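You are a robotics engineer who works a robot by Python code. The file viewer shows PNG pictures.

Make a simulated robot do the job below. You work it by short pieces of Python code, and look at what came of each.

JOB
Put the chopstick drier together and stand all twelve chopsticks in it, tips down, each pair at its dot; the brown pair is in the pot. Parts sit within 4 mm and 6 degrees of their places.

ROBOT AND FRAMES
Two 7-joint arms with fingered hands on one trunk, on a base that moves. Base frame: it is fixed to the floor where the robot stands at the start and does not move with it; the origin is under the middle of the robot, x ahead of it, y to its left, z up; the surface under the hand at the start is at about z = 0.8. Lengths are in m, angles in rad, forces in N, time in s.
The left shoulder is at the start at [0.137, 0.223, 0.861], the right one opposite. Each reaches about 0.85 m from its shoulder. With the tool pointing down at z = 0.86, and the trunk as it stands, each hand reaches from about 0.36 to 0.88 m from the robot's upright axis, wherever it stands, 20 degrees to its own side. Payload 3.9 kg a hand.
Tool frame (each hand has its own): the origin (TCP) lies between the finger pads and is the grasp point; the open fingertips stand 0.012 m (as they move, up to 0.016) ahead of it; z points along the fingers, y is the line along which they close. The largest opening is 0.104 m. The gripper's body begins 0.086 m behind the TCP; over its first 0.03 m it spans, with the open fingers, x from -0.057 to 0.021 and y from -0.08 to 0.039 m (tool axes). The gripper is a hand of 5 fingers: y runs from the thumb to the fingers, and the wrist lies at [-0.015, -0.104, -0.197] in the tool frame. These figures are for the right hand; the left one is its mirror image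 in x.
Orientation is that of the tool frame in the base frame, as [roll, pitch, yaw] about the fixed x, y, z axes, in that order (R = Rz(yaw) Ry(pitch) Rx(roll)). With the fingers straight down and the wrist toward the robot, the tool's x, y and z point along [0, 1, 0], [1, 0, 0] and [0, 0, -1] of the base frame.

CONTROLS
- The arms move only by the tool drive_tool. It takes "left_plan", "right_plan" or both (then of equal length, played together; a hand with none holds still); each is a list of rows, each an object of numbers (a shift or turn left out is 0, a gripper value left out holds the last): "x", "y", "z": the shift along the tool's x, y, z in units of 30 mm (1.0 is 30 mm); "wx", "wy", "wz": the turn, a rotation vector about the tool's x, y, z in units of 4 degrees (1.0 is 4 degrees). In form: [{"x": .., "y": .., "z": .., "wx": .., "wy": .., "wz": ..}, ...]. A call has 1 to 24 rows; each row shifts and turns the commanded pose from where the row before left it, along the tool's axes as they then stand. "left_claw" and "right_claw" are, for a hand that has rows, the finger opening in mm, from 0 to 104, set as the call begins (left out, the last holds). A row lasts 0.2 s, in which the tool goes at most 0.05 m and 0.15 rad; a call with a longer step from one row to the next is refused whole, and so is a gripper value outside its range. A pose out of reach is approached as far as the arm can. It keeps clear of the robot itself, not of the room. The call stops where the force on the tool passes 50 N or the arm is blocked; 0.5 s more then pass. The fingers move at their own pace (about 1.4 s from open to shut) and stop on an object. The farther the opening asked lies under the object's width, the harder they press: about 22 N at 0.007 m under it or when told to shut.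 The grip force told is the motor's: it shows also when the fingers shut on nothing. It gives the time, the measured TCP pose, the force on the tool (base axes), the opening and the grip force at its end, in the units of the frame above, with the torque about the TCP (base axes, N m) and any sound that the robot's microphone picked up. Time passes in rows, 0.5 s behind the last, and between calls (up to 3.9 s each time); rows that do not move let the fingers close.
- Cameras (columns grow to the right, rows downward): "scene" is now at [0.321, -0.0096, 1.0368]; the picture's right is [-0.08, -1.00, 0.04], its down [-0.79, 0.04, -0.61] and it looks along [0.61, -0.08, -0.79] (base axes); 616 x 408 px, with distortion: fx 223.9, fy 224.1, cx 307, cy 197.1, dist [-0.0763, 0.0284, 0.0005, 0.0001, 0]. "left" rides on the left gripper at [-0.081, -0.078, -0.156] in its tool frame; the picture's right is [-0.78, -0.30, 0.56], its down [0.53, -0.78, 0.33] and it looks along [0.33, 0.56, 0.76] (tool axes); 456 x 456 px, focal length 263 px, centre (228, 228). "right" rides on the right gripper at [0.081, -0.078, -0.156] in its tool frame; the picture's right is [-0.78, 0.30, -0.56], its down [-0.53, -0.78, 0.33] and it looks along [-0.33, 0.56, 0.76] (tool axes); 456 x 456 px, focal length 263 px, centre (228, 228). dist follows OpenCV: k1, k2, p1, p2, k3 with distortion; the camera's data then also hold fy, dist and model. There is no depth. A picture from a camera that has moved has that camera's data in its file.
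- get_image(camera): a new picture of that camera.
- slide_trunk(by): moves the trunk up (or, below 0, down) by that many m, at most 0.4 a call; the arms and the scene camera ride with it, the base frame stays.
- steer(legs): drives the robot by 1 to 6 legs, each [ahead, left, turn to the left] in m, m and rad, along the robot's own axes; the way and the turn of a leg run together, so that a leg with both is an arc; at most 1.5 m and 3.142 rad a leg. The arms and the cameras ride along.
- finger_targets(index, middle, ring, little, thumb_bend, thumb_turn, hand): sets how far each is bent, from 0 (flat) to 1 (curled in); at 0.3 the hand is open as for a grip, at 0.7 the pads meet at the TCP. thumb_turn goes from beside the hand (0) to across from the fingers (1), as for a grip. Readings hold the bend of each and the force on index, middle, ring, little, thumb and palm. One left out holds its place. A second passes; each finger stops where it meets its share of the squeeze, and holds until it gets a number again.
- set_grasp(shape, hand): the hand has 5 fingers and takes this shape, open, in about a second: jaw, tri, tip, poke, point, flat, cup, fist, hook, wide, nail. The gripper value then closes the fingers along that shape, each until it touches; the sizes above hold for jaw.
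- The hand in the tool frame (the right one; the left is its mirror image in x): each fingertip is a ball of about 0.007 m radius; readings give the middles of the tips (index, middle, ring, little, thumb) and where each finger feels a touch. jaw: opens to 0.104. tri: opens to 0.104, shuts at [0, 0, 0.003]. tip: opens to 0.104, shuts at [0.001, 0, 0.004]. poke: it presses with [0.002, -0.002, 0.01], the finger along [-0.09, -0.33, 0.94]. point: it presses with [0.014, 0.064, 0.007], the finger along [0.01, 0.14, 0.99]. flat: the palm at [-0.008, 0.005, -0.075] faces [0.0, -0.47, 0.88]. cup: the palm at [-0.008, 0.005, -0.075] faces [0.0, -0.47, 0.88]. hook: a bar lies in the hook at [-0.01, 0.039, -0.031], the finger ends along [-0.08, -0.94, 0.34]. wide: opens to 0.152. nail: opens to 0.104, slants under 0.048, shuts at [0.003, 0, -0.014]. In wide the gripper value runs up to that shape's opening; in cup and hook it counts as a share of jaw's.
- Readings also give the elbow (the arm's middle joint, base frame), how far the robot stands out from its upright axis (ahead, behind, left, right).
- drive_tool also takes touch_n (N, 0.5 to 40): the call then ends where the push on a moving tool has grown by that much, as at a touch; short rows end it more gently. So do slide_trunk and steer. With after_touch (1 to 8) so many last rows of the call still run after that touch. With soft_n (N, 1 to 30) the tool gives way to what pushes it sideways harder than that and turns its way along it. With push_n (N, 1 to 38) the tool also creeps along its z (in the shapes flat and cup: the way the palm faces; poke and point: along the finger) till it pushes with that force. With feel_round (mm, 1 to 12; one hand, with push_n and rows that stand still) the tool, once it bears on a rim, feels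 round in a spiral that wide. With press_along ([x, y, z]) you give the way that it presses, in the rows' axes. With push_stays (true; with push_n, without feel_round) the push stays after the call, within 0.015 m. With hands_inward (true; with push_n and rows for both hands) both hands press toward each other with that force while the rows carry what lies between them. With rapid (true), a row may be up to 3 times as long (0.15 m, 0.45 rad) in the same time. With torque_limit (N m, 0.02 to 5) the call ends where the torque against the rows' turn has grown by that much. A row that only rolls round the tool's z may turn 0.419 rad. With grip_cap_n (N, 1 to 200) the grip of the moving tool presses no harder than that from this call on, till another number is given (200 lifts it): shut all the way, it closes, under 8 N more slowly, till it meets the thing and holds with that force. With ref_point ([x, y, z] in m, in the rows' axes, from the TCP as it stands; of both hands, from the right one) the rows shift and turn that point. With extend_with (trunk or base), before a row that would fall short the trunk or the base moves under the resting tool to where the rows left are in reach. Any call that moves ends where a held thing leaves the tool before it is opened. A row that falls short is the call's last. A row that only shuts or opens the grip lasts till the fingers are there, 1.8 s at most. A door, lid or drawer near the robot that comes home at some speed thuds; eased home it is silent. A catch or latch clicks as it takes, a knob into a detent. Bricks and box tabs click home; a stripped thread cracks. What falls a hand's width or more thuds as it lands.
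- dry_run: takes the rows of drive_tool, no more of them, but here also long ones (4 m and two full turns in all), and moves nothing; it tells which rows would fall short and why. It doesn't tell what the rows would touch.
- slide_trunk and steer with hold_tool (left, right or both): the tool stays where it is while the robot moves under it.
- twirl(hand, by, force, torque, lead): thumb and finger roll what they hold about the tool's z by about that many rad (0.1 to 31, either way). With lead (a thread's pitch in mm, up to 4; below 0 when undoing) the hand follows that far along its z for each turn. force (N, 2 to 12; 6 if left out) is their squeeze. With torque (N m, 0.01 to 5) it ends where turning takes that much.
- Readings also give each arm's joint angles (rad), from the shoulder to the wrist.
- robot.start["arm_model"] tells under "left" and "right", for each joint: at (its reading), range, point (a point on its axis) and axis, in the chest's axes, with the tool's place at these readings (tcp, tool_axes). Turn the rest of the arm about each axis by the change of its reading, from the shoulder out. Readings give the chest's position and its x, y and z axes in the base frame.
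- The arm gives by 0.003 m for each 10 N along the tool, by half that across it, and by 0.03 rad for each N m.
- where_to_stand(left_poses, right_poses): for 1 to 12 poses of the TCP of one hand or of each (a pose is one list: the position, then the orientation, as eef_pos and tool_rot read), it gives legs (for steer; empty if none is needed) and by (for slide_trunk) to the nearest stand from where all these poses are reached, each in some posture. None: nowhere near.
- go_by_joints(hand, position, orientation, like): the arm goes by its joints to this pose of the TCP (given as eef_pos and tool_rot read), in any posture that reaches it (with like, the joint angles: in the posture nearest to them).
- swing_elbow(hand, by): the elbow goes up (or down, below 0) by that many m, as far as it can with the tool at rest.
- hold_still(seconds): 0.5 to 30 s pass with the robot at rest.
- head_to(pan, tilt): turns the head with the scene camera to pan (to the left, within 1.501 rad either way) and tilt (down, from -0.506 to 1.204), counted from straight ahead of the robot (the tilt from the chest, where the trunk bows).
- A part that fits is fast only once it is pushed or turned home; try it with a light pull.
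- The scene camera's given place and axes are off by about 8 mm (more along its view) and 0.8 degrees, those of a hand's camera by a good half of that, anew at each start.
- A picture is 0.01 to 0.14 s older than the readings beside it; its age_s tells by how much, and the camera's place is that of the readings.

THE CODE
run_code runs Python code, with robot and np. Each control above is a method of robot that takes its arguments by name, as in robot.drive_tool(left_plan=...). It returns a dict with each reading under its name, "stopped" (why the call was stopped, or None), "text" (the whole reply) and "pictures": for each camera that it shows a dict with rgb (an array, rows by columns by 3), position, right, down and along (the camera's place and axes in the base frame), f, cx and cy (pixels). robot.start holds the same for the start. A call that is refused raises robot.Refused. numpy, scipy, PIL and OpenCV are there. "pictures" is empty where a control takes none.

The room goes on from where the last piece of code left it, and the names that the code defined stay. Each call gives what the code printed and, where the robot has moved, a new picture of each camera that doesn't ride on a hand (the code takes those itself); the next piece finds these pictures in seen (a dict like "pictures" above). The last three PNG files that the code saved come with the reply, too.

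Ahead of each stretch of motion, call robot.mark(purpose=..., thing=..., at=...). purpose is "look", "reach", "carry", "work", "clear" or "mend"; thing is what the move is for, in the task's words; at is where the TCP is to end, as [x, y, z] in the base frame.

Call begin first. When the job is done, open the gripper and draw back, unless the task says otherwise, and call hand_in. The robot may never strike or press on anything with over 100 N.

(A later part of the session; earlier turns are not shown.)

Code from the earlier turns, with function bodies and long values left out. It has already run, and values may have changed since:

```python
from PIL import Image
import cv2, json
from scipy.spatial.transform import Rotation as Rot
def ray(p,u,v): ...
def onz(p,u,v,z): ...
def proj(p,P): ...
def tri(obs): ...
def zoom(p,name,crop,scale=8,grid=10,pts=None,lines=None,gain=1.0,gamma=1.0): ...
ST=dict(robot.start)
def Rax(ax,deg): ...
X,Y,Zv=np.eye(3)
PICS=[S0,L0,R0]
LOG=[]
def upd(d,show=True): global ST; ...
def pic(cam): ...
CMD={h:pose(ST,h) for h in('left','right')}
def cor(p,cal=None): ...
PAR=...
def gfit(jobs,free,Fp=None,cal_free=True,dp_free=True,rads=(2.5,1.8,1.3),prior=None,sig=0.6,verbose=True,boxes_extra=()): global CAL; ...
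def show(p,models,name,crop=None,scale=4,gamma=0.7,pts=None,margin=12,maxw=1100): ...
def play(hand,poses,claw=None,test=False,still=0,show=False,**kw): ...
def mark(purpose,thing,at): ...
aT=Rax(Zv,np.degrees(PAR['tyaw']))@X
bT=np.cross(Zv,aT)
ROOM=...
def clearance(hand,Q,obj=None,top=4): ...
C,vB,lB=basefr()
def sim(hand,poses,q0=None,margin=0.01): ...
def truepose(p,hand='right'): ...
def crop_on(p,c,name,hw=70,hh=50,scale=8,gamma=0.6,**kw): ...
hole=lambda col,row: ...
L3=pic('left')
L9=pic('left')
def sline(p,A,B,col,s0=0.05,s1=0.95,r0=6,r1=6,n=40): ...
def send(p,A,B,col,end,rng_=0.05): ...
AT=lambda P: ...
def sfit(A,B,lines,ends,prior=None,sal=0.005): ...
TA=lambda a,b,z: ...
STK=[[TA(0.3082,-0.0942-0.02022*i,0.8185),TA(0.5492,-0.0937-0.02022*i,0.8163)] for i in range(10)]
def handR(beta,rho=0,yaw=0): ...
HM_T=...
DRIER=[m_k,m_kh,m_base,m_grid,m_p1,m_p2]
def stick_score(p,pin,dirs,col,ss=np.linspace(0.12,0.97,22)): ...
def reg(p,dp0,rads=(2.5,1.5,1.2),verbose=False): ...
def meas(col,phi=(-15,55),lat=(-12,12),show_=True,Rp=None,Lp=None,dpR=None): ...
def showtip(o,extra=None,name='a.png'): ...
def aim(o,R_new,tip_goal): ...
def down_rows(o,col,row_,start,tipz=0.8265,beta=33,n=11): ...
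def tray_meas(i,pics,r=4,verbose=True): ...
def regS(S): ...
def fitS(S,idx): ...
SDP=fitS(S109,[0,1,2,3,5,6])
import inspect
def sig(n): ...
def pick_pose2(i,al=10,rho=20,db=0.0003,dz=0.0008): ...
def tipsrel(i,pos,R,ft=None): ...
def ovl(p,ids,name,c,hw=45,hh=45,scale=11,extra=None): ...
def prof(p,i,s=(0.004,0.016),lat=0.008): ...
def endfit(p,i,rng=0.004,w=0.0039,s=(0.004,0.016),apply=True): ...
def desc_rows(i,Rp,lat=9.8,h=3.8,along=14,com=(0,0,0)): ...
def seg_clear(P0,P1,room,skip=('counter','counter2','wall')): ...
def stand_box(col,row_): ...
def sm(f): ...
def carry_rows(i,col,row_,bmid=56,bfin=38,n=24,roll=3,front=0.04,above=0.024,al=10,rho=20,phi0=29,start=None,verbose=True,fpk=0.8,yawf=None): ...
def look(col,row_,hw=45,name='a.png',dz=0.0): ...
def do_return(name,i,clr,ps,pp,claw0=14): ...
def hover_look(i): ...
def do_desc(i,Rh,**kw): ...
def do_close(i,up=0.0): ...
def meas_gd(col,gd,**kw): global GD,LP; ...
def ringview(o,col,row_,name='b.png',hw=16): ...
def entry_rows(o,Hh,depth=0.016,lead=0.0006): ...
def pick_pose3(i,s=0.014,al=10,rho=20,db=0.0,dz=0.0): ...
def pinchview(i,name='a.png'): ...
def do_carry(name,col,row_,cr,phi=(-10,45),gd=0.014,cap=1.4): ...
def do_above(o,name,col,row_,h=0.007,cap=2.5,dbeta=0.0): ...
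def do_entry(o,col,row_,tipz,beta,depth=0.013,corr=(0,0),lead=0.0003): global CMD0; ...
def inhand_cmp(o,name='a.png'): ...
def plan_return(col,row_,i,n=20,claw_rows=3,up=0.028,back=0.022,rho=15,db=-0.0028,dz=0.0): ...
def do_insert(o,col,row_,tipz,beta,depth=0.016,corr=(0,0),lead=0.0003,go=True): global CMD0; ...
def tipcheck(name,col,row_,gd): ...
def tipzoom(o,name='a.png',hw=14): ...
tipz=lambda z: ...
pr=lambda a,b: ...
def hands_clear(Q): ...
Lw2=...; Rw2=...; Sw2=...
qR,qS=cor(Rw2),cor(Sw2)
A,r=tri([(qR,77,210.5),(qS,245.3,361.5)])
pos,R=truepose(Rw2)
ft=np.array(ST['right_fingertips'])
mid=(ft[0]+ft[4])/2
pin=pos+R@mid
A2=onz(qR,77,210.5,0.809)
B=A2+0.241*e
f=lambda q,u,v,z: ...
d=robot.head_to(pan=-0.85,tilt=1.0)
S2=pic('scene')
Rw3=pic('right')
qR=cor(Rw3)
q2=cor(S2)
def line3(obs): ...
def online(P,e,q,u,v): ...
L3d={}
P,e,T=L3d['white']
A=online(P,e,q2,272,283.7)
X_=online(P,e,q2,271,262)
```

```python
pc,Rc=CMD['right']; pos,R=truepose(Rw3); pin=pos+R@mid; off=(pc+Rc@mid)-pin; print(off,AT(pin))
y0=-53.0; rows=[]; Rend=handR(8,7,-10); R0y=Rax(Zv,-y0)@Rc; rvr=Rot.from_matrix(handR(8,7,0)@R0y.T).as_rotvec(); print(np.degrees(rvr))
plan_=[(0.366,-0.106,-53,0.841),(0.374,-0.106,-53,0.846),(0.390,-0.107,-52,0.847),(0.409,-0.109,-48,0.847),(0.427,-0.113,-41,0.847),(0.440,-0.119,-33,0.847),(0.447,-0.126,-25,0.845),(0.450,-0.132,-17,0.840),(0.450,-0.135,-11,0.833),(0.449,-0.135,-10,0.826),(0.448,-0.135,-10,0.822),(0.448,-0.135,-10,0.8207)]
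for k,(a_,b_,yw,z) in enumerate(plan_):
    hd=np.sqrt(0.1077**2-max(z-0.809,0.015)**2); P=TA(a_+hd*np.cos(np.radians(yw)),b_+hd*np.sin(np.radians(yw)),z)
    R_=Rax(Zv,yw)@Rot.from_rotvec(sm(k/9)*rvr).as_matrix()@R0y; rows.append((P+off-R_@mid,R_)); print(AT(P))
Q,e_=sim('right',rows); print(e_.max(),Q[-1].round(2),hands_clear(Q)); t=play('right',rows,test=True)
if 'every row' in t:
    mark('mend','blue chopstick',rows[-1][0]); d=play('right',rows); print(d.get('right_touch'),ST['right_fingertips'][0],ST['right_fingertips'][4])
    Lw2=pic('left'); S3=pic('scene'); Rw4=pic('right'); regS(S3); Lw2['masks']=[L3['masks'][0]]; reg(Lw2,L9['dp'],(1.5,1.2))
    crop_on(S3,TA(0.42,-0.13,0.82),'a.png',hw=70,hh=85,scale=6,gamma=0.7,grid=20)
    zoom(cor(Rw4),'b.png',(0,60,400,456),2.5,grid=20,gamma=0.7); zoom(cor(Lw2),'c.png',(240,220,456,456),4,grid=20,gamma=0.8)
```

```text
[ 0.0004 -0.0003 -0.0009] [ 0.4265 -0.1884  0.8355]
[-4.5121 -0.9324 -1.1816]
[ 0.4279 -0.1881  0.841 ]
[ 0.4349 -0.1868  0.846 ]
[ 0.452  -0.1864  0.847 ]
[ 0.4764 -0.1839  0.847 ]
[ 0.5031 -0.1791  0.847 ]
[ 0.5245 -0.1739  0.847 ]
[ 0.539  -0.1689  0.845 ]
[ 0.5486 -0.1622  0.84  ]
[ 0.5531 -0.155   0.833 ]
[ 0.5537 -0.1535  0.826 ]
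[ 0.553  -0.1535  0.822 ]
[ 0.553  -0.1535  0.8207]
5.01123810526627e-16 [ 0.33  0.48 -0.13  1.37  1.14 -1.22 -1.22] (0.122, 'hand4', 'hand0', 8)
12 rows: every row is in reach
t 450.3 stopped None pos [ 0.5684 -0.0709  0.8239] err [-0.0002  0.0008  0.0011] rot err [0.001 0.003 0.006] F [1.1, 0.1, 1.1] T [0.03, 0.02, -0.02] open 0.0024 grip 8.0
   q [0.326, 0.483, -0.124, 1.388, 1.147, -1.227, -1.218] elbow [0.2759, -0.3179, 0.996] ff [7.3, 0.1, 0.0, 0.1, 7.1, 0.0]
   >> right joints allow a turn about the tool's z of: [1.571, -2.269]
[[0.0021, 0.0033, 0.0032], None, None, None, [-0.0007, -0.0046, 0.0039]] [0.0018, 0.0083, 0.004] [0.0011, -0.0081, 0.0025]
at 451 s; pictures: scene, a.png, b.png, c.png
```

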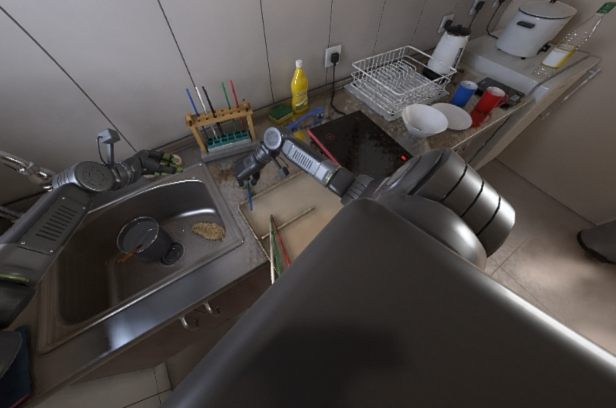

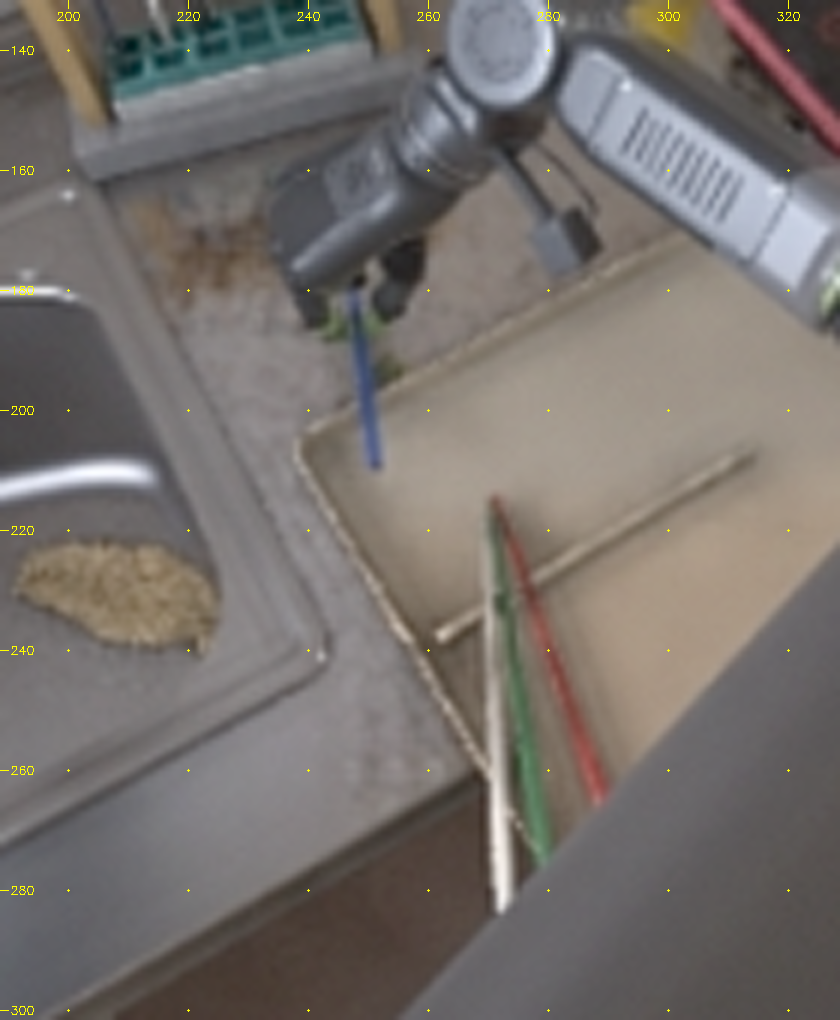

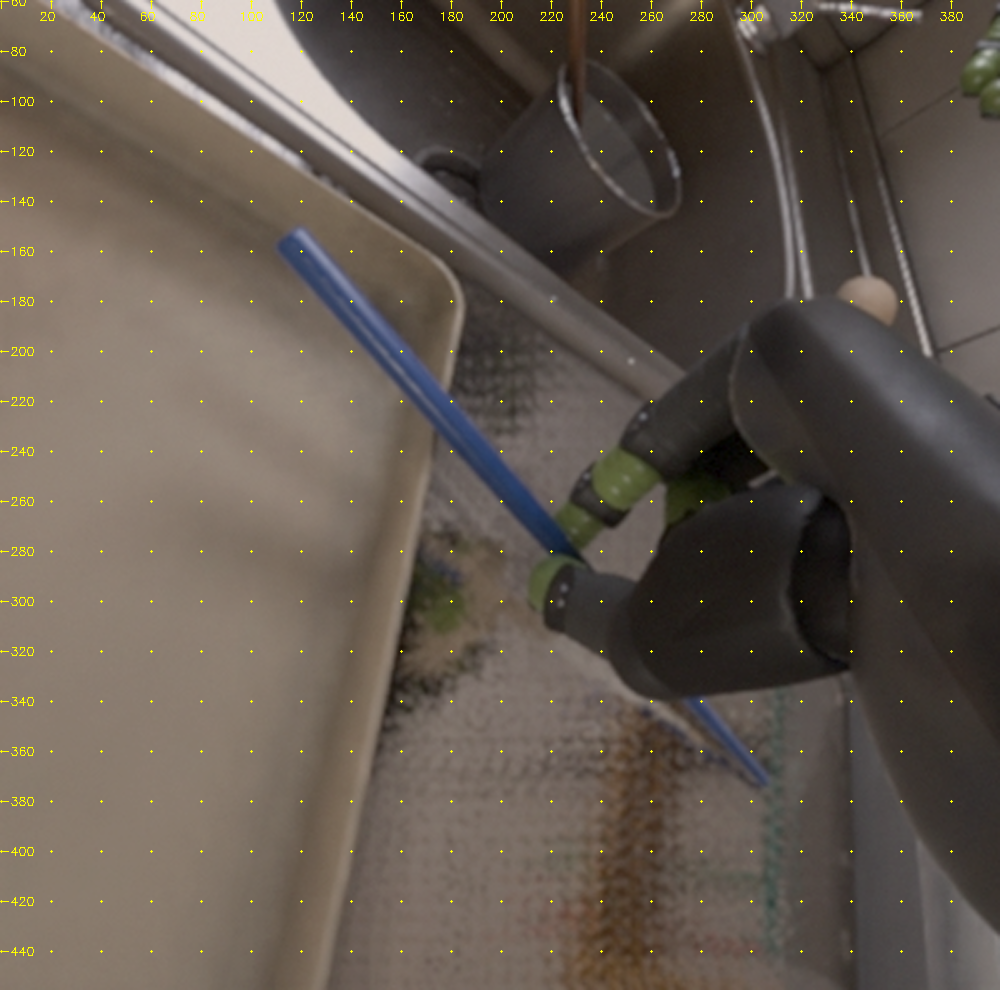

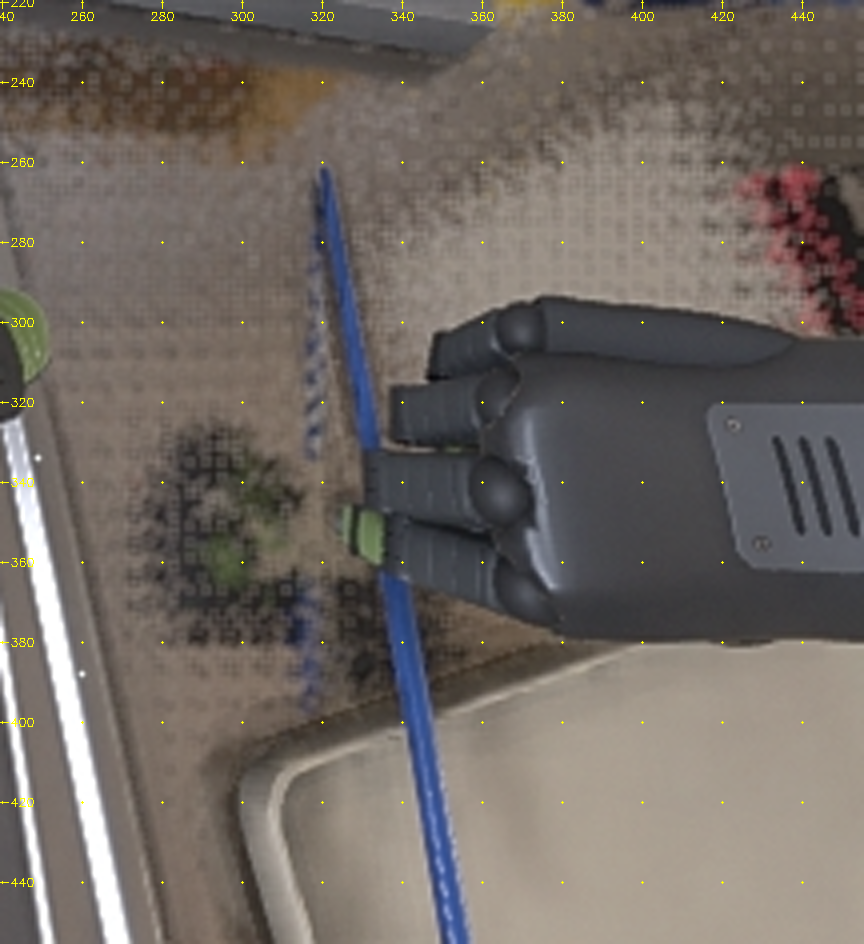

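```python
Rw4['masks']=[HM_T]
B,r=tri([(cor(Lw2),320.3,261.8),(cor(Rw4),305.8,373.6)]); A,r2=tri([(cor(Rw4),115,154),(cor(S3),251.2,209.5)]); print(AT(A),AT(B),r,r2,np.linalg.norm(B-A))
e=(B-A)/np.linalg.norm(B-A)
pr=lambda a,b:[(np.linalg.norm(b-a)-0.241)/0.001,(a[2]+(b[2]-a[2])*(0.5025-AT(a)[0])/(AT(b)[0]-AT(a)[0])-0.8275)/0.001]
for rr in(4,1.5):
    ls=[sline(Rw4,A,B,'blue',s0=0.02,s1=0.4,r0=rr,r1=rr),sline(Lw2,A,B,'blue',s0=0.05,s1=0.97,r0=rr,r1=rr)]
    es=[m for m in(send(Rw4,A,B,'blue',0,0.03),send(Lw2,A,B,'blue',1,0.03)) if m]
    A,B=sfit(A,B,ls,es,prior=pr); print(AT(A),AT(B),[m['off'] for m in ls],sfit.r.round(1))
STK[3]=[A,B]
pp,Rp_=pick_pose3(3,0.016,al=8,rho=7,dz=0.0); pc,Rc=CMD['right']; rv=Rot.from_matrix(Rp_@Rc.T).as_rotvec(); hv=pp+0.018*Zv
rows=[(pc,Rc)]*3+[(pc+f*(hv-pc)+hh*Zv,Rot.from_rotvec(f*rv).as_matrix()@Rc) for f,hh in((0.02,0.005),(0.12,0.014),(0.35,0.019),(0.62,0.015),(0.86,0.007),(1,0.0))]
mark('mend','blue chopstick',pp); d=play('right',rows,claw=12)
Rh=pic('right'); pos,R=truepose(Rh); print(tipsrel(3,pos,R).tolist(),ST['right_fingertips'][0],ST['right_fingertips'][4],ST['right_bend'])
endfit(Rh,3,rng=0.005,apply=False); ovl(Rh,[3],'a.png',STK[3][0]+0.012*aT,hw=50,hh=45,scale=9)
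Lp=pic('left'); Lp['dp']=Lw2['dp'].copy(); zoom(cor(Lp),'b.png',(240,220,456,456),4,grid=20,gamma=0.8,lines=[tuple(STK[3])]);
```

```text
[ 0.4501 -0.1186  0.8384] [ 0.676  -0.1915  0.8018] [array([ 0.2, -0.3]), array([-0.5, -0.5])] [array([ 0.3, -0. ]), array([0., 0.])] 0.24025526656871946
[ 0.4499 -0.1168  0.8385] [ 0.6765 -0.1903  0.8039] [(np.float64(-2.4), np.float64(-2.5)), (np.float64(-1.2), np.float64(0.1))] [-0.  -0.3  0.3  0.1  0.  -0.5 -0.   0.   0.   0.   0.   0.  -0.1 -0.3  3. ]
[ 0.4504 -0.117   0.8384] [ 0.6767 -0.1904  0.8038] [(np.float64(0.1), np.float64(-0.1)), (np.float64(0.1), np.float64(0.0))] [ 0.  -0.4  0.3  0.1  0.1 -0.9  0.  -0.  -0.   0.  -0.  -0.   0.1 -0.6  2.9]
t 453.7 stopped None pos [ 0.4781 -0.0547  0.8593] err [-0.0003 -0.0001  0.0017] rot err [ 0.001 -0.001  0.009] F [-1.0, 0.5, -0.1] T [0.02, 0.01, 0.02] open 0.011 grip 0.1
   q [0.054, 0.469, -0.084, 1.887, 0.932, -1.216, -0.815] elbow [0.2032, -0.3513, 0.9743] ff [0.0, 0.0, 0.1, 0.1, 0.0, 0.0]
   >> right joints allow a turn about the tool's z of: [1.047, -3.665]
[[11.9, 13.2, 21.4], [12.8, -13.0, 19.5]] [0.0008, 0.0131, 0.0038] [0.0002, -0.0131, 0.0027] [0.64, 0.93, 0.95, 0.96, 0.65, 1.0]
3 blue perp -1.8 half width 3.5 -> left -2.2 mm score 3.9
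at 454 s; pictures: scene, a.png, b.png
```

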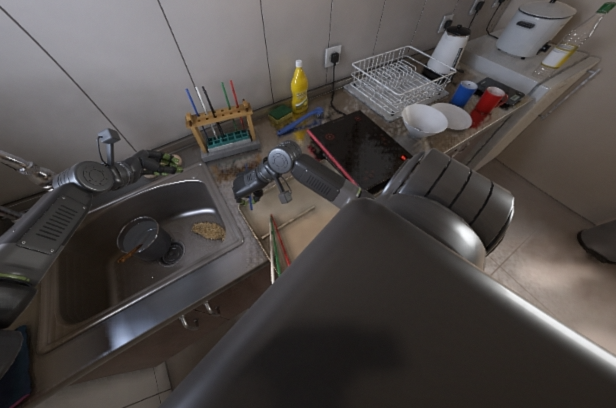

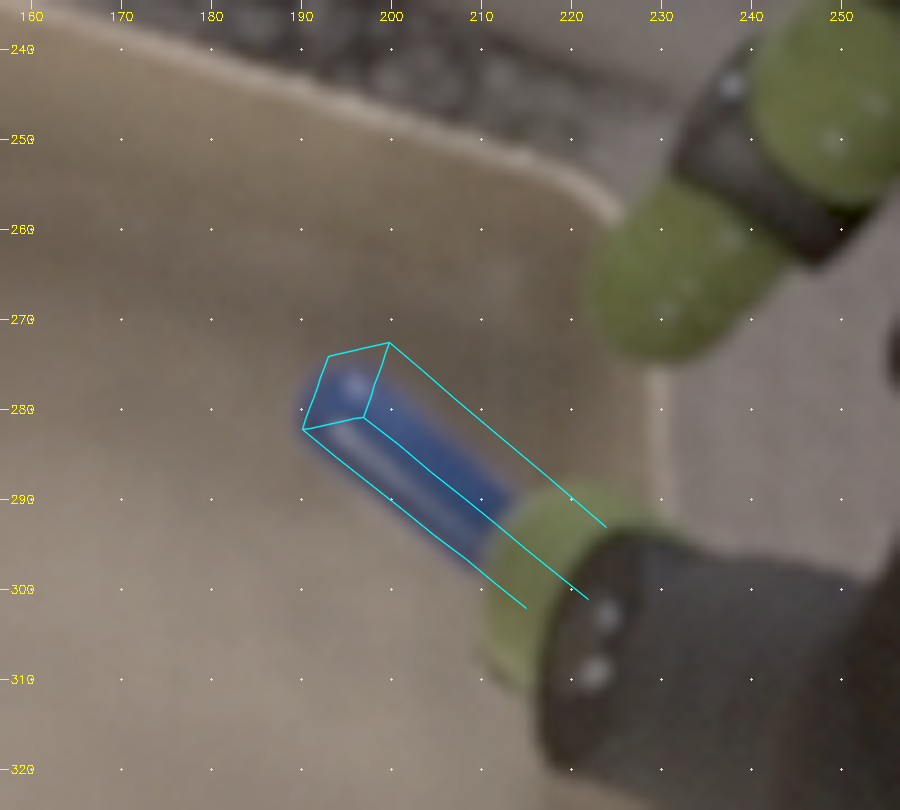

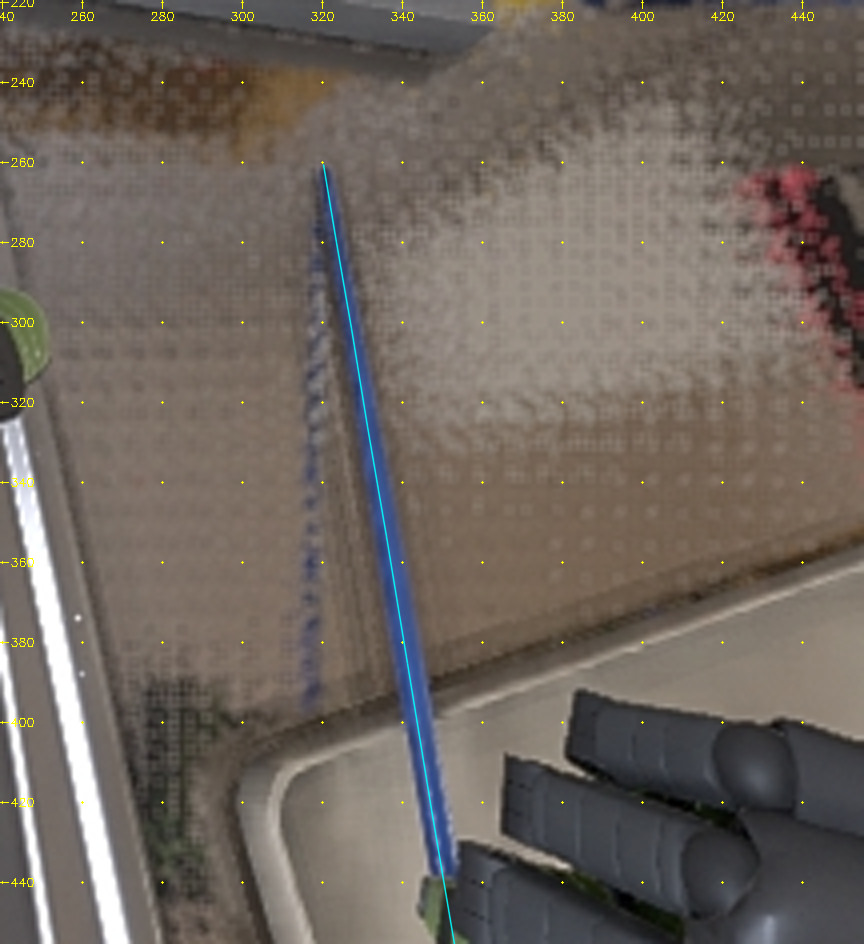

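```python
lfb=np.cross(Zv,STK[3][1]-STK[3][0]); lfb/=np.linalg.norm(lfb)
STK[3][0]=STK[3][0]-0.0023*Zv-0.0008*lfb; STK[3][1][2]=0.8015; endfit(Rh,3,rng=0.003,apply=False)
ds=desc_rows(3,Rh,lat=13.1,h=0.6,along=16); d=play('right',ds,touch_n=2.5)
Rp=pic('right'); pos,R=truepose(Rp); print(tipsrel(3,pos,R).tolist(),d.get('right_touch')); endfit(Rp,3,rng=0.003,s=(0.003,0.008),apply=False)
if not d['stopped']:
    d=play('right',[],claw=0,still=5,grip_cap_n=3); print(ST['right_bend']); pinchview(3)
```

```text
3 blue perp 0.1 half width 3.5 -> left 0.1 mm score 3.8
shift [  4.4  -0.8 -23.1] thumb then [ 16.9 -13.   -1.4]
t 455.3 stopped None pos [ 0.478  -0.0552  0.8348] err [-0.0012  0.0003  0.0007] rot err [-0.001 -0.     0.011] F [0.3, 0.1, -0.8] T [0.04, 0.02, -0.03] open 0.011 grip 0.1
   q [0.035, 0.459, -0.096, 1.831, 0.934, -1.161, -0.867] elbow [0.1957, -0.3435, 0.9701] ff [0.0, 0.1, 0.0, 0.0, 0.1, 0.1]
   >> right joints allow a turn about the tool's z of: [1.047, -3.665]
[[16.1, 11.9, 0.3], [16.9, -14.3, -1.6]] None
3 blue perp -0.3 half width 4.1 -> left -0.4 mm score 3.9
t 456.9 stopped None pos [ 0.4781 -0.0557  0.8349] err [-0.0011 -0.0002  0.0008] rot err [-0.001 -0.     0.011] F [0.6, 1.2, 0.0] T [-0.02, -0.03, -0.03] open 0.0019 grip 2.4
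   q [0.035, 0.459, -0.096, 1.831, 0.935, -1.161, -0.867] elbow [0.1957, -0.3435, 0.9701] ff [2.9, 0.0, 0.1, 0.1, 2.9, 0.0]
   >> right joints allow a turn about the tool's z of: [1.047, -3.665]
[0.68, 0.96, 0.98, 0.99, 0.68, 1.0]
[0.0007 0.0075 0.0049] [ 0.     -0.0111  0.0031] [[16.7, 6.0, -1.3], [17.3, -12.6, -1.6]] [[0.0003, 0.0019, 0.0044], None, None, None, [-0.0001, -0.0052, 0.0039]]
at 457 s; pictures: scene, a.png
```

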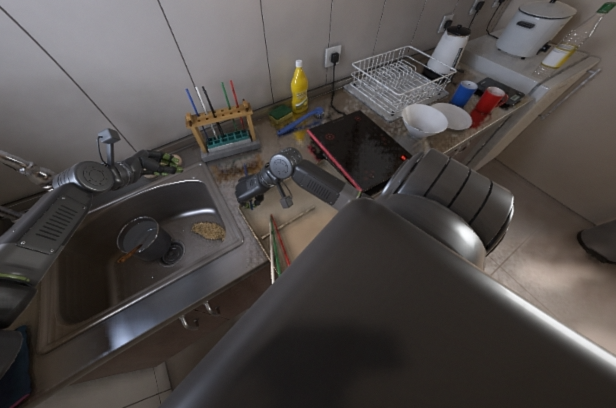

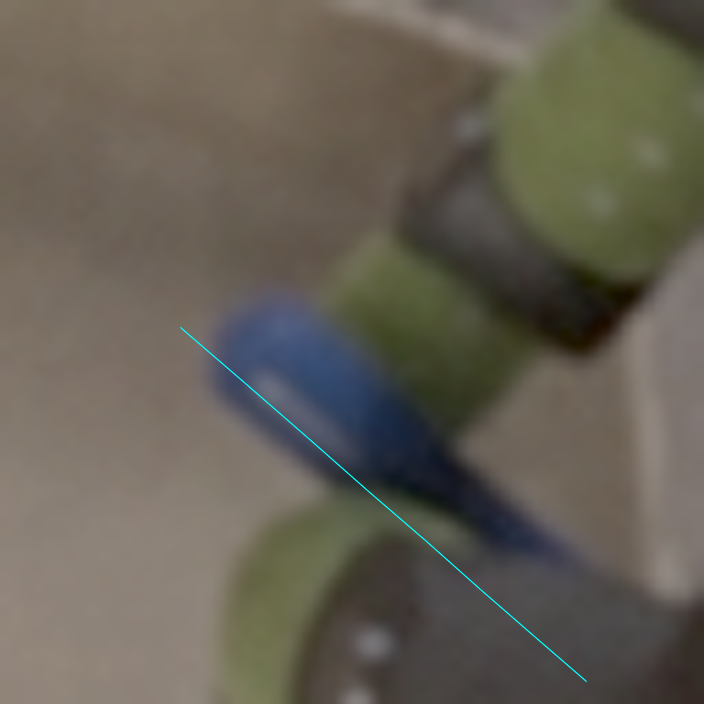

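```python
src=inspect.getsource(carry_rows).replace("tip[2]=0.807","tip[2]=min(0.807,B[2])").replace("for pm in(22,29,42)","for pm in(22,32,42,55)").replace("c1=A_+t0*D*0.2+Zv*D*0.15","c1=A_+t0*D*kt+Zv*D*kz").replace("yawf=None)","yawf=None,kt=0.2,kz=0.15,th1=56)").replace("np.linspace(th0,56,30)","np.linspace(th0,th1,30)")
CARRY_SRC=src; exec(src)
lh=ROOM.pop('lefthand')
cr=carry_rows(3,0,-1,bmid=54,bfin=35,phi0=37,front=0.025,above=0.03,al=8,rho=7,kt=0.05,kz=0.5,th1=45,n=22); print(hands_clear(carry_rows.Q),clearance('right',carry_rows.Q[3:],None,3)); print(np.array([p for p,_ in cr])[::2].round(3)); play('right',cr,test=True)
```

```text
phimax 22 end phi 3 tip K [-96.9  71.5  25.3] min clear (0.05211707364763604, 'drier')
phimax 32 end phi 13 tip K [-57.7  71.1  30.7] min clear (0.03774042807232685, 'pegL')
phimax 42 end phi 23 tip K [-20.   70.4  42.8] min clear (0.024879563322639145, 's2f')
phimax 55 end phi 36 tip K [24.8 69.1 67.9] min clear (-0.007100802804083539, 's0b')
err 0.0000 margin 0.33 dq 0.17 dw 0.106 dp 0.030 q end [ 1.19  0.38 -0.32  1.33  0.79 -1.5  -0.92] j6 max -1.16 beta [8, 8, 8, 8, 8, 9, 12, 16, 22, 27, 33, 39, 45, 49, 52, 54, 52, 46, 40, 37, 35, 35]
(0.101, 'hand4', 'hand8', 14) [(0.03, 'counter', 'hand0', 0), (0.114, 'rimR', 'upper1.00', 0), (0.124, 'cooker', 'upper1.00', 3)]
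[[ 0.48  -0.056  0.836]
 [ 0.483 -0.056  0.854]
 [ 0.496 -0.058  0.894]
 [ 0.527 -0.063  0.946]
 [ 0.544 -0.065  1.001]
 [ 0.55  -0.058  1.06 ]
 [ 0.562 -0.043  1.117]
 [ 0.586 -0.022  1.168]
 [ 0.63   0.002  1.202]
 [ 0.674  0.015  1.213]
 [ 0.701  0.02   1.215]]
22 rows: every row is in reach
at 457 s; pictures: scene
```

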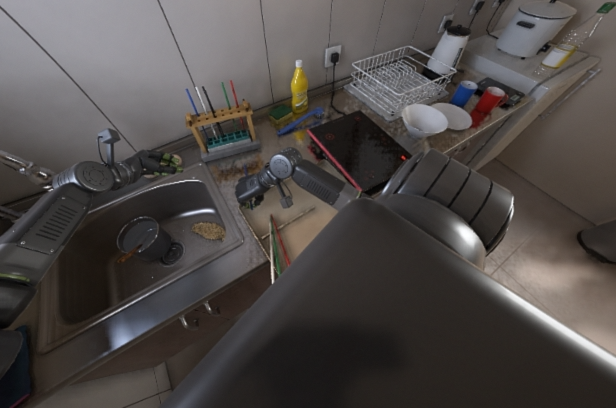

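```python
o=do_carry('blue',0,-1,cr,gd=0.014,cap=1.5); print(ST['right_bend'])
```

```text
t 462.1 stopped None pos [0.7035 0.0207 1.2151] err [-0.0011 -0.0003  0.0003] rot err [0.    0.004 0.009] F [-0.1, 0.6, 0.1] T [0.01, 0.04, 0.02] open 0.0014 grip 1.6
   q [1.194, 0.389, -0.319, 1.349, 0.803, -1.513, -0.916] elbow [0.4228, -0.2183, 1.1681] ff [0.6, 0.1, 0.1, 0.0, 0.5, 0.0]
   >> right joints allow a turn about the tool's z of: [3.491, -1.222]
[0.0021, 0.0045, 0.0042] [0.0, -0.0087, 0.0025] [[0.0015, 0.0021, 0.0041], None, None, None, [-0.0007, -0.0049, 0.0031]]
tip K [-124.7   62.6   21. ] phi -4.2 lat -3.5 gd 12.9 ih tip [142.9 -25.2 180.5] scores 140.0 82.0 ends [('r', 0.0), ('l', 1.7)] res 2.3 dpR [ 1.   0.4  1.2  1.8 -1.9  1.9]
hole K [-13.9  70.4]
[0.7, 0.95, 0.97, 0.98, 0.68, 1.0]
at 462 s; pictures: scene, a.png, b.png
```

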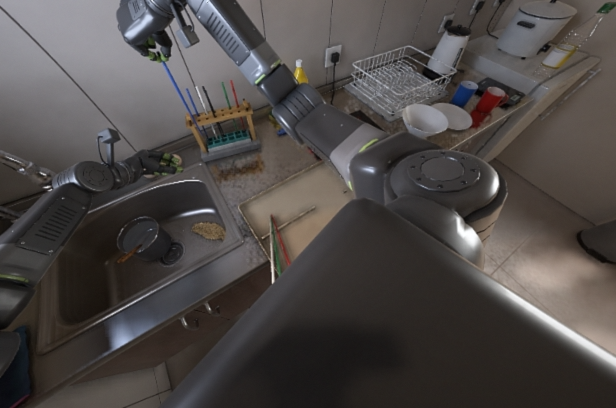

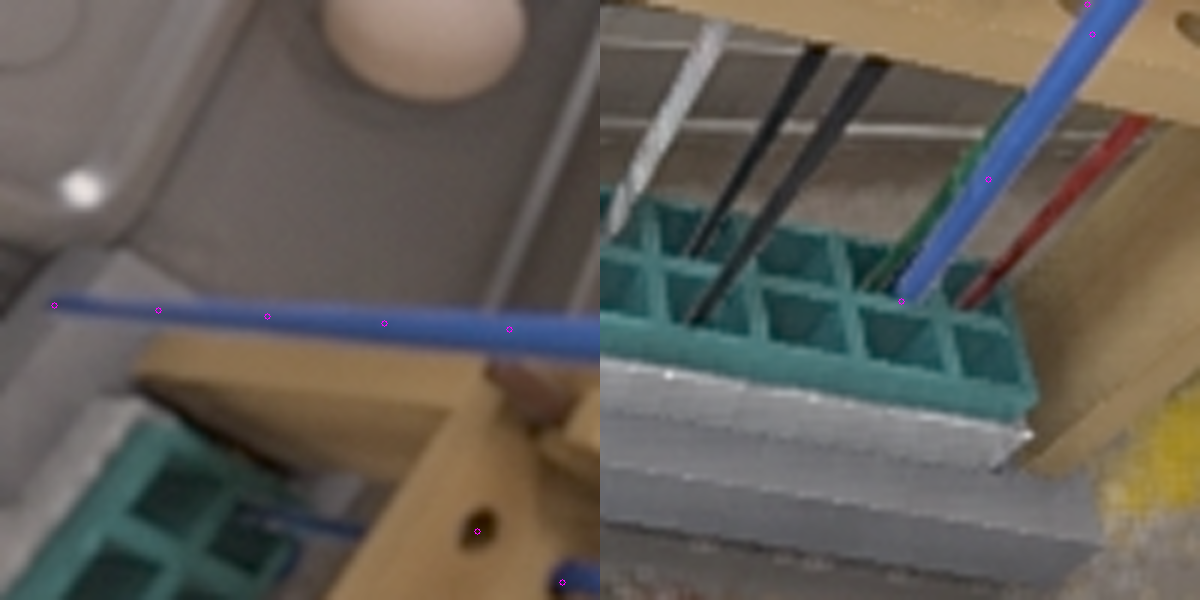

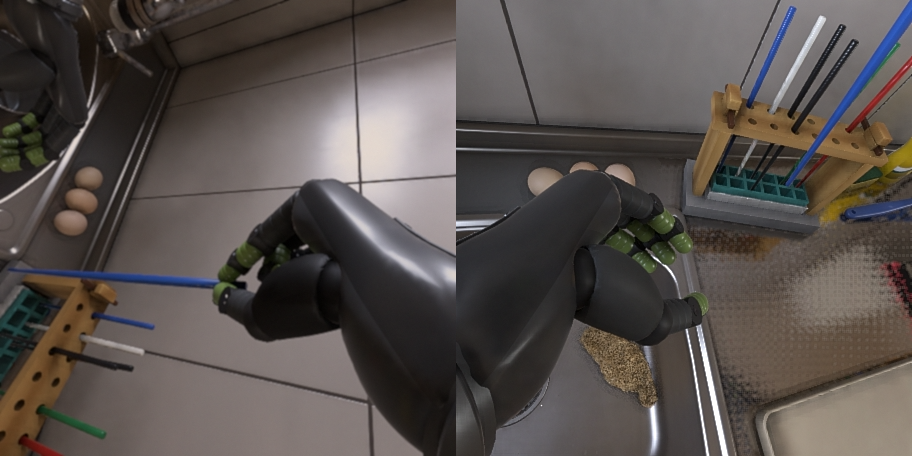

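```python
o=do_above(o,'blue',0,-1,dbeta=4,cap=3.0,h=0.008); print(ST['right_bend'],ST['right_fingertips'][0],ST['right_fingertips'][4])
```

```text
t 464.5 stopped None pos [0.7976 0.0239 1.2028] err [-0.0021  0.0018 -0.    ] rot err [-0.005  0.004  0.005] F [0.5, -0.4, -0.3] T [-0.02, -0.02, -0.01] open 0.0015 grip 2.4
   q [1.367, 0.318, -0.347, 0.827, 0.798, -1.243, -1.223] elbow [0.43, -0.1884, 1.2208] ff [1.7, 0.0, 0.0, 0.0, 1.6, 0.0]
   >> right joints allow a turn about the tool's z of: [2.618, -0.349]
tip K [-24.   64.7  10. ] phi -3.1 lat -4.9 gd 14.2 ih tip [148.4 -31.  172.5] scores 163.0 94.0 ends [('l', -1.7)] res 2.7 dpR [ 0.5  0.3  0.3  0.1 -1.1  0.6]
hole K [-13.9  70.4]
Traceback (most recent call last):
  File "code334", line 1, in <module>
    o=do_above(o,'blue',0,-1,dbeta=4,cap=3.0,h=0.008); print(ST['right_bend'],ST['right_fingertips'][0],ST['right_fingertips'][4])
  File "code289", line 10, in do_above
    o2=meas_gd(name,o['gd'],phi=(ph-6,ph+6),lat=(-6,4)); print('hole K',rel_to_K(H)[:2]); ringview(o2,col,row_); return o2
                                                                                          ~~~~~~~~^^^^^^^^^^^^^
  File "code273", line 11, in ringview
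    ims.append(zoom(cor(p),None,(u_-hw+5,v_-hw-3,u_+hw+5,v_+hw-3),16,grid=0,gamma=0.7,pts=ring+[o['B']-s*o['e'] for s in(0,0.005,0.01,0.015)]))
               ~~~~^^^^^^^^^^^^^^^^^^^^^^^^^^^^^^^^^^^^^^^^^^^^^^^^^^^^^^^^^^^^^^^^^^^^^^^^^^^^^^^^^^^^^^^^^^^^^^^^^^^^^^^^^^^^^^^^^^^^^^^^^^^
  File "code2", line 34, in zoom
    im=cv2.resize(np.ascontiguousarray(im),None,fx=scale,fy=scale,interpolation=cv2.INTER_CUBIC)
cv2.error: OpenCV(4.12.0) /io/opencv/modules/imgproc/src/resize.cpp:4208: error: (-215:Assertion failed) !ssize.empty() in function 'resize'
at 465 s; pictures: scene, a.png
```

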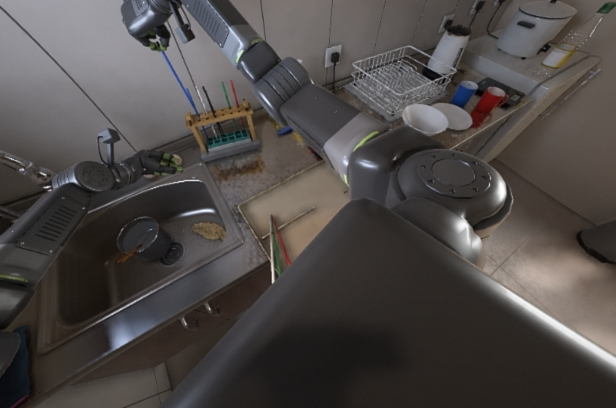

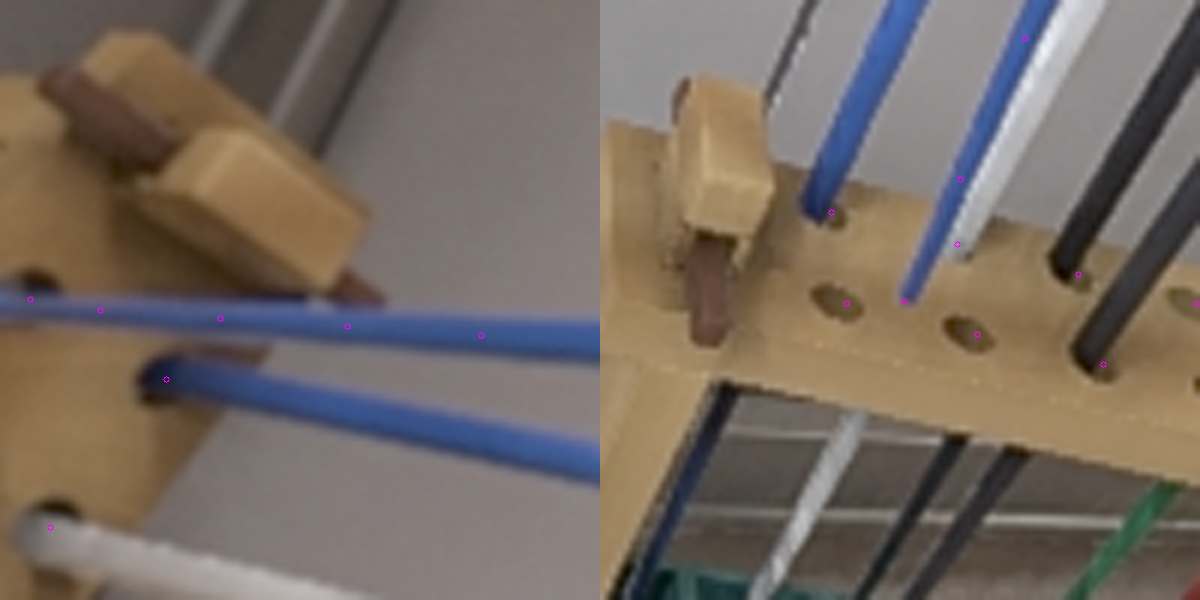

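```python
Kold={k:PAR[k] for k in('Kx','Ky','Kz','Kyaw','Kroll','Kpitch')}
def refit_plate(extra=()):
    Lp=pic('left'); Rp=pic('right'); Lp['masks']=[L3['masks'][0]]; Rp['masks']=[HM_T]; Lp['dp']=L9['dp'].copy(); Rp['dp']=np.zeros(6)
    gfit([(Lp,DRIER[2:4])],[],cal_free=False,rads=(2,1.3),verbose=False)
    gfit([(Lp,DRIER[:4]),(Rp,DRIER[:4])]+[(p,DRIER[:4]) for p in extra],['Kx','Ky','Kyaw'],cal_free=False,rads=(3,2,1.3))
    print({k:round((PAR[k]-Kold[k])*1e3,1) for k in Kold}); return Lp,Rp
Lp,Rp=refit_plate([o['Rp']])
show(Lp,DRIER[:4],'a.png'); show(o['Rp'],DRIER[:4],'b.png')
print([len(m(PAR)[0]) for m in DRIER])
```

```text
Kx=0.8085(0.2) Ky=-0.0610(0.2) Kyaw=0.0002(2.1)
edges n/median|r| [(415, 0.24), (44, 0.25), (196, 0.15)]
dp [[0.1, -1.7, 1.8, -0.8, -2.4, -0.9], [0.6, 0.6, 0.3, 0.7, -1.1, 0.7], [0.7, 0.9, 0.6, 1.2, -2.9, 0.9]]
{'Kx': np.float64(-0.4), 'Ky': np.float64(0.8), 'Kz': np.float64(0.0), 'Kyaw': np.float64(-2.2), 'Kroll': np.float64(0.0), 'Kpitch': np.float64(0.0)}
[28, 96, 18, 53, 32, 32]
at 465 s; pictures: a.png, b.png
```

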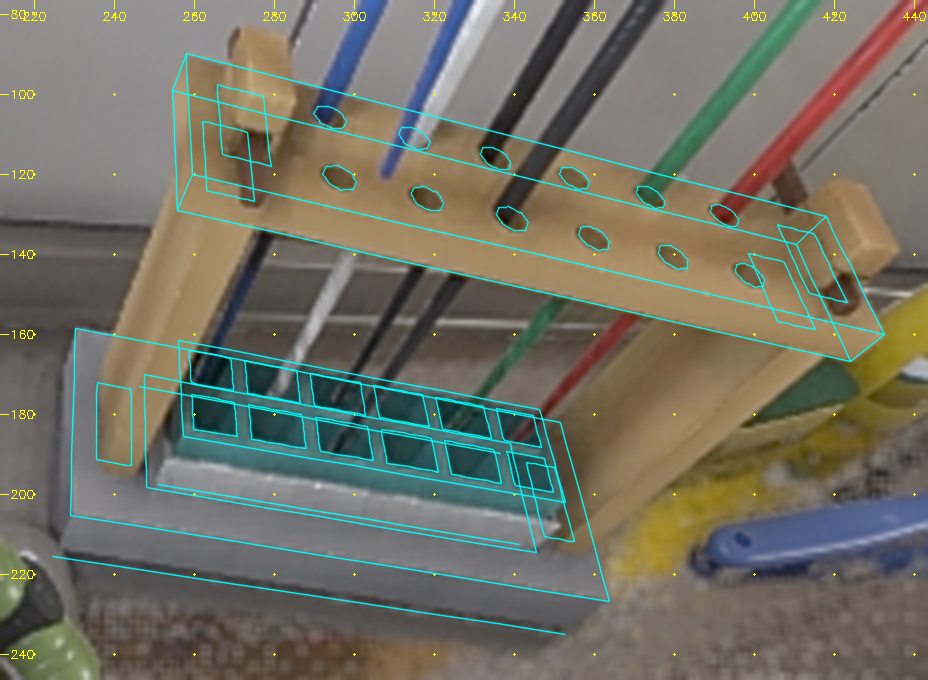

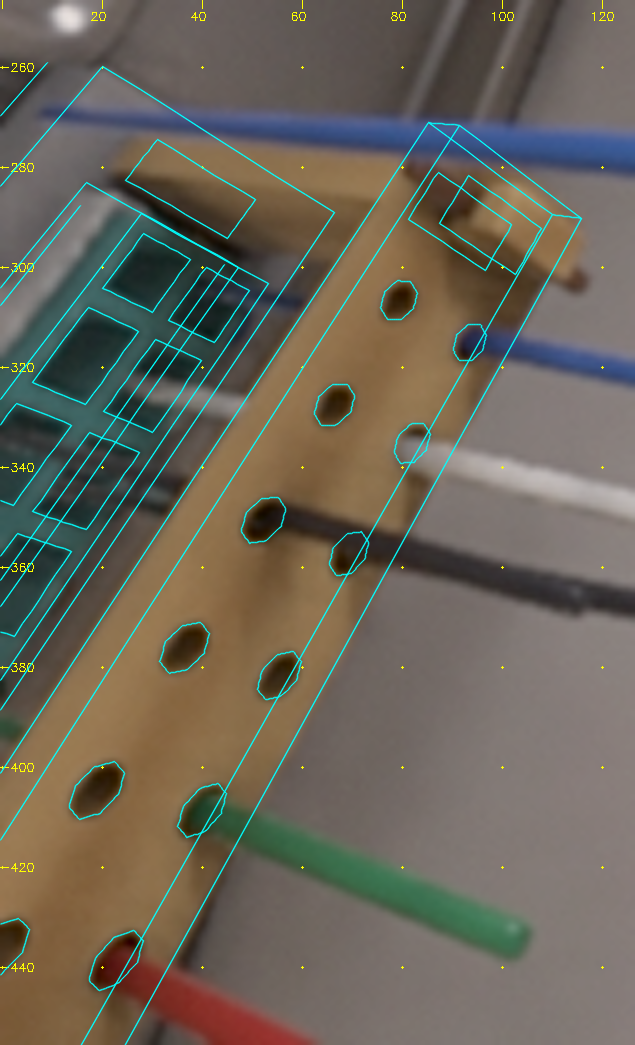

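```python
def camR(p):
    Rc=np.array([p['right'],p['down'],p['along']]).T; U,_,Vt=np.linalg.svd(Rc); return U@Vt
def dp_from(ref,p):
    return np.r_[np.array(ref['position'])+ref['dp'][:3]-np.array(p['position']),Rot.from_matrix(Rot.from_rotvec(ref['dp'][3:]).as_matrix()@camR(ref)@camR(p).T).as_rotvec()]
LREF=Lp
def regL(p):
    p['masks']=[L3['masks'][0]]; p['dp']=dp_from(LREF,p); gfit([(p,DRIER[:4])],[],cal_free=False,dp_free=True,rads=(2.2,1.5,1.2),verbose=False); return p
src=inspect.getsource(meas).replace("reg(Lp,L9['dp'],(1.5,1.2))","regL(Lp)"); MEAS_SRC=src; exec(src)
def ringview(o,col,row_,name='b.png',hw=16):
    ims=[]; H=hole(col,row_)
    for p in(o['Rp'],o['Lp']):
        uv=proj(cor(p),H)[0]; u_,v_=int(np.clip(uv[0],hw,430)),int(np.clip(uv[1],hw+3,430))
        ring=[H+0.0051*(np.cos(t)*vB+np.sin(t)*lB) for t in np.linspace(0,2*np.pi,13)]
        ims.append(zoom(cor(p),None,(u_-hw,v_-hw-3,u_+hw+6,v_+hw-3),15,grid=0,gamma=0.7,pts=ring+[o['B']-s*o['e'] for s in(0,0.005,0.01,0.015)]))
    Image.fromarray(np.hstack(ims)).save(name)
o_prev=o; o=meas_gd('blue',0.0135,phi=(-9,3),lat=(-9,0)); ringview(o,0,-1)
o2=meas_gd('blue',0.0135,phi=(-9,3),lat=(-9,0),show_=False); print(ST['right_fingertips'][0],ST['right_fingertips'][4],ST['right_bend'],LOG[-1].get('right_touch'))
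Image.fromarray(zoom(cor(o['Rp']),None,(190,230,290,320),8,grid=0,gamma=0.6)).save('c.png')
```

```text
tip K [-19.   60.7   7.4] phi -1.8 lat -5.2 gd 12.6 ih tip [144.7 -33.2 177.6] scores 136.0 100.0 ends [('l', 1.0)] res 3.0 dpR [-0.2 -1.  -0.3  0.6  1.1  0.9]
tip K [-19.1  60.8   7.4] phi -1.8 lat -5.2 gd 12.6 ih tip [144.7 -33.2 177.6] scores 134.0 98.0 ends [('l', 1.0)] res 3.0 dpR [-0.3 -1.  -0.3  0.6  1.2  0.8]
[0.0014, 0.0042, 0.0035] [0.0, -0.0087, 0.0025] [0.7, 0.97, 0.99, 0.99, 0.68, 1.0] [[0.0005, 0.0024, 0.004], None, None, None, [-0.0008, -0.0052, 0.0035]]
at 465 s; pictures: a.png, b.png, c.png
```

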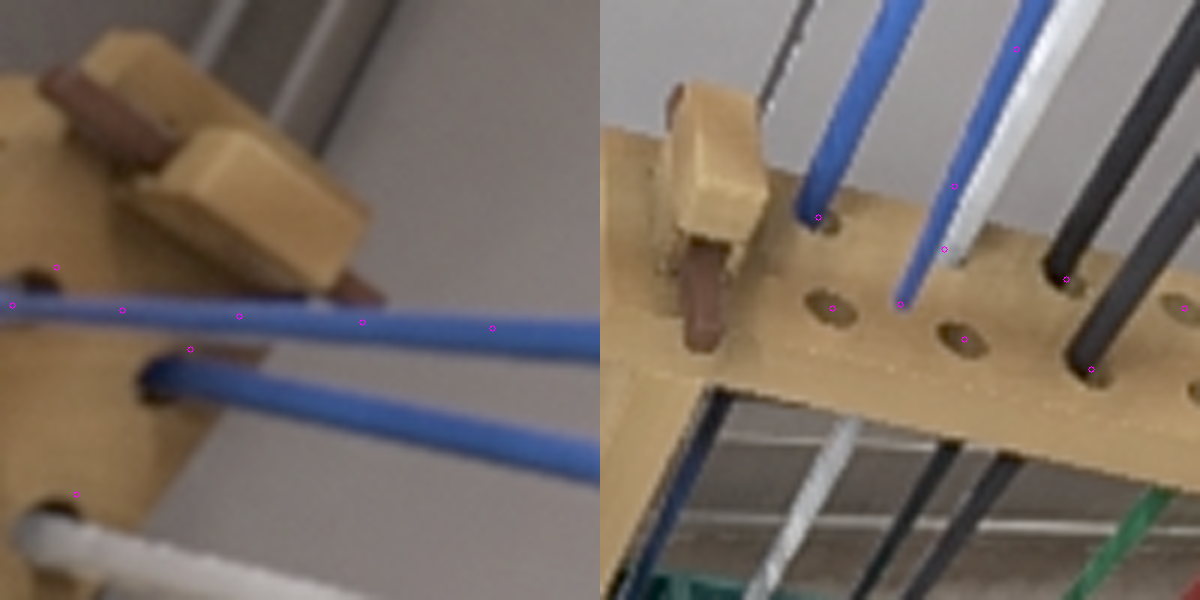

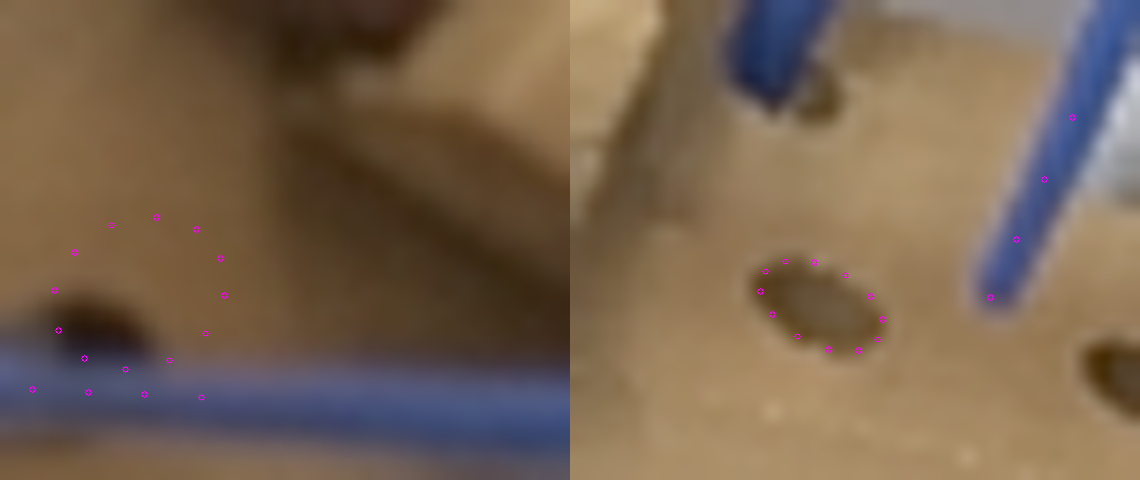

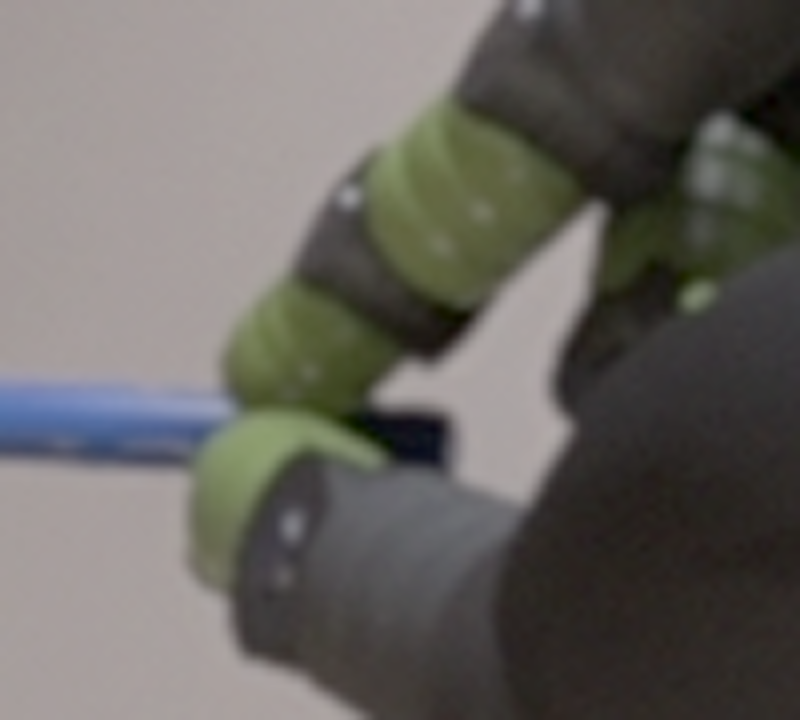

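```python
Rp=pic('right'); Rp['masks']=[HM_T]; print(Rp['position'],o['Rp']['position'],[p['position'] for p in PICS[-14:] if p['cam']=='right'])
Rp['dp']=np.zeros(6); ims=[show(Rp,DRIER[:2],None,crop=(0,200,100,400),scale=5)]
gfit([(Rp,DRIER[:2]+DRIER[4:])],[],cal_free=False,rads=(6,4,2.5,1.3)); ims.append(show(Rp,DRIER[:2],None,crop=(0,200,100,400),scale=5))
Image.fromarray(np.hstack(ims)).save('a.png')
```

```text
[ 0.6324 -0.0458  1.2717] [ 0.6324 -0.0458  1.2717] [array([ 0.3623, -0.1336,  0.969 ]), array([ 0.3623, -0.134 ,  0.969 ]), array([ 0.5422, -0.0501,  1.2935]), array([ 0.6324, -0.0458,  1.2717]), array([ 0.6324, -0.0458,  1.2717]), array([ 0.6324, -0.0458,  1.2717]), array([ 0.6324, -0.0458,  1.2717]), array([ 0.6324, -0.0458,  1.2717])]

edges n/median|r| [(39, 0.53)]
dp [[-0.6, 1.4, 0.3, -2.1, -0.6, -0.8]]
at 465 s; pictures: a.png
```

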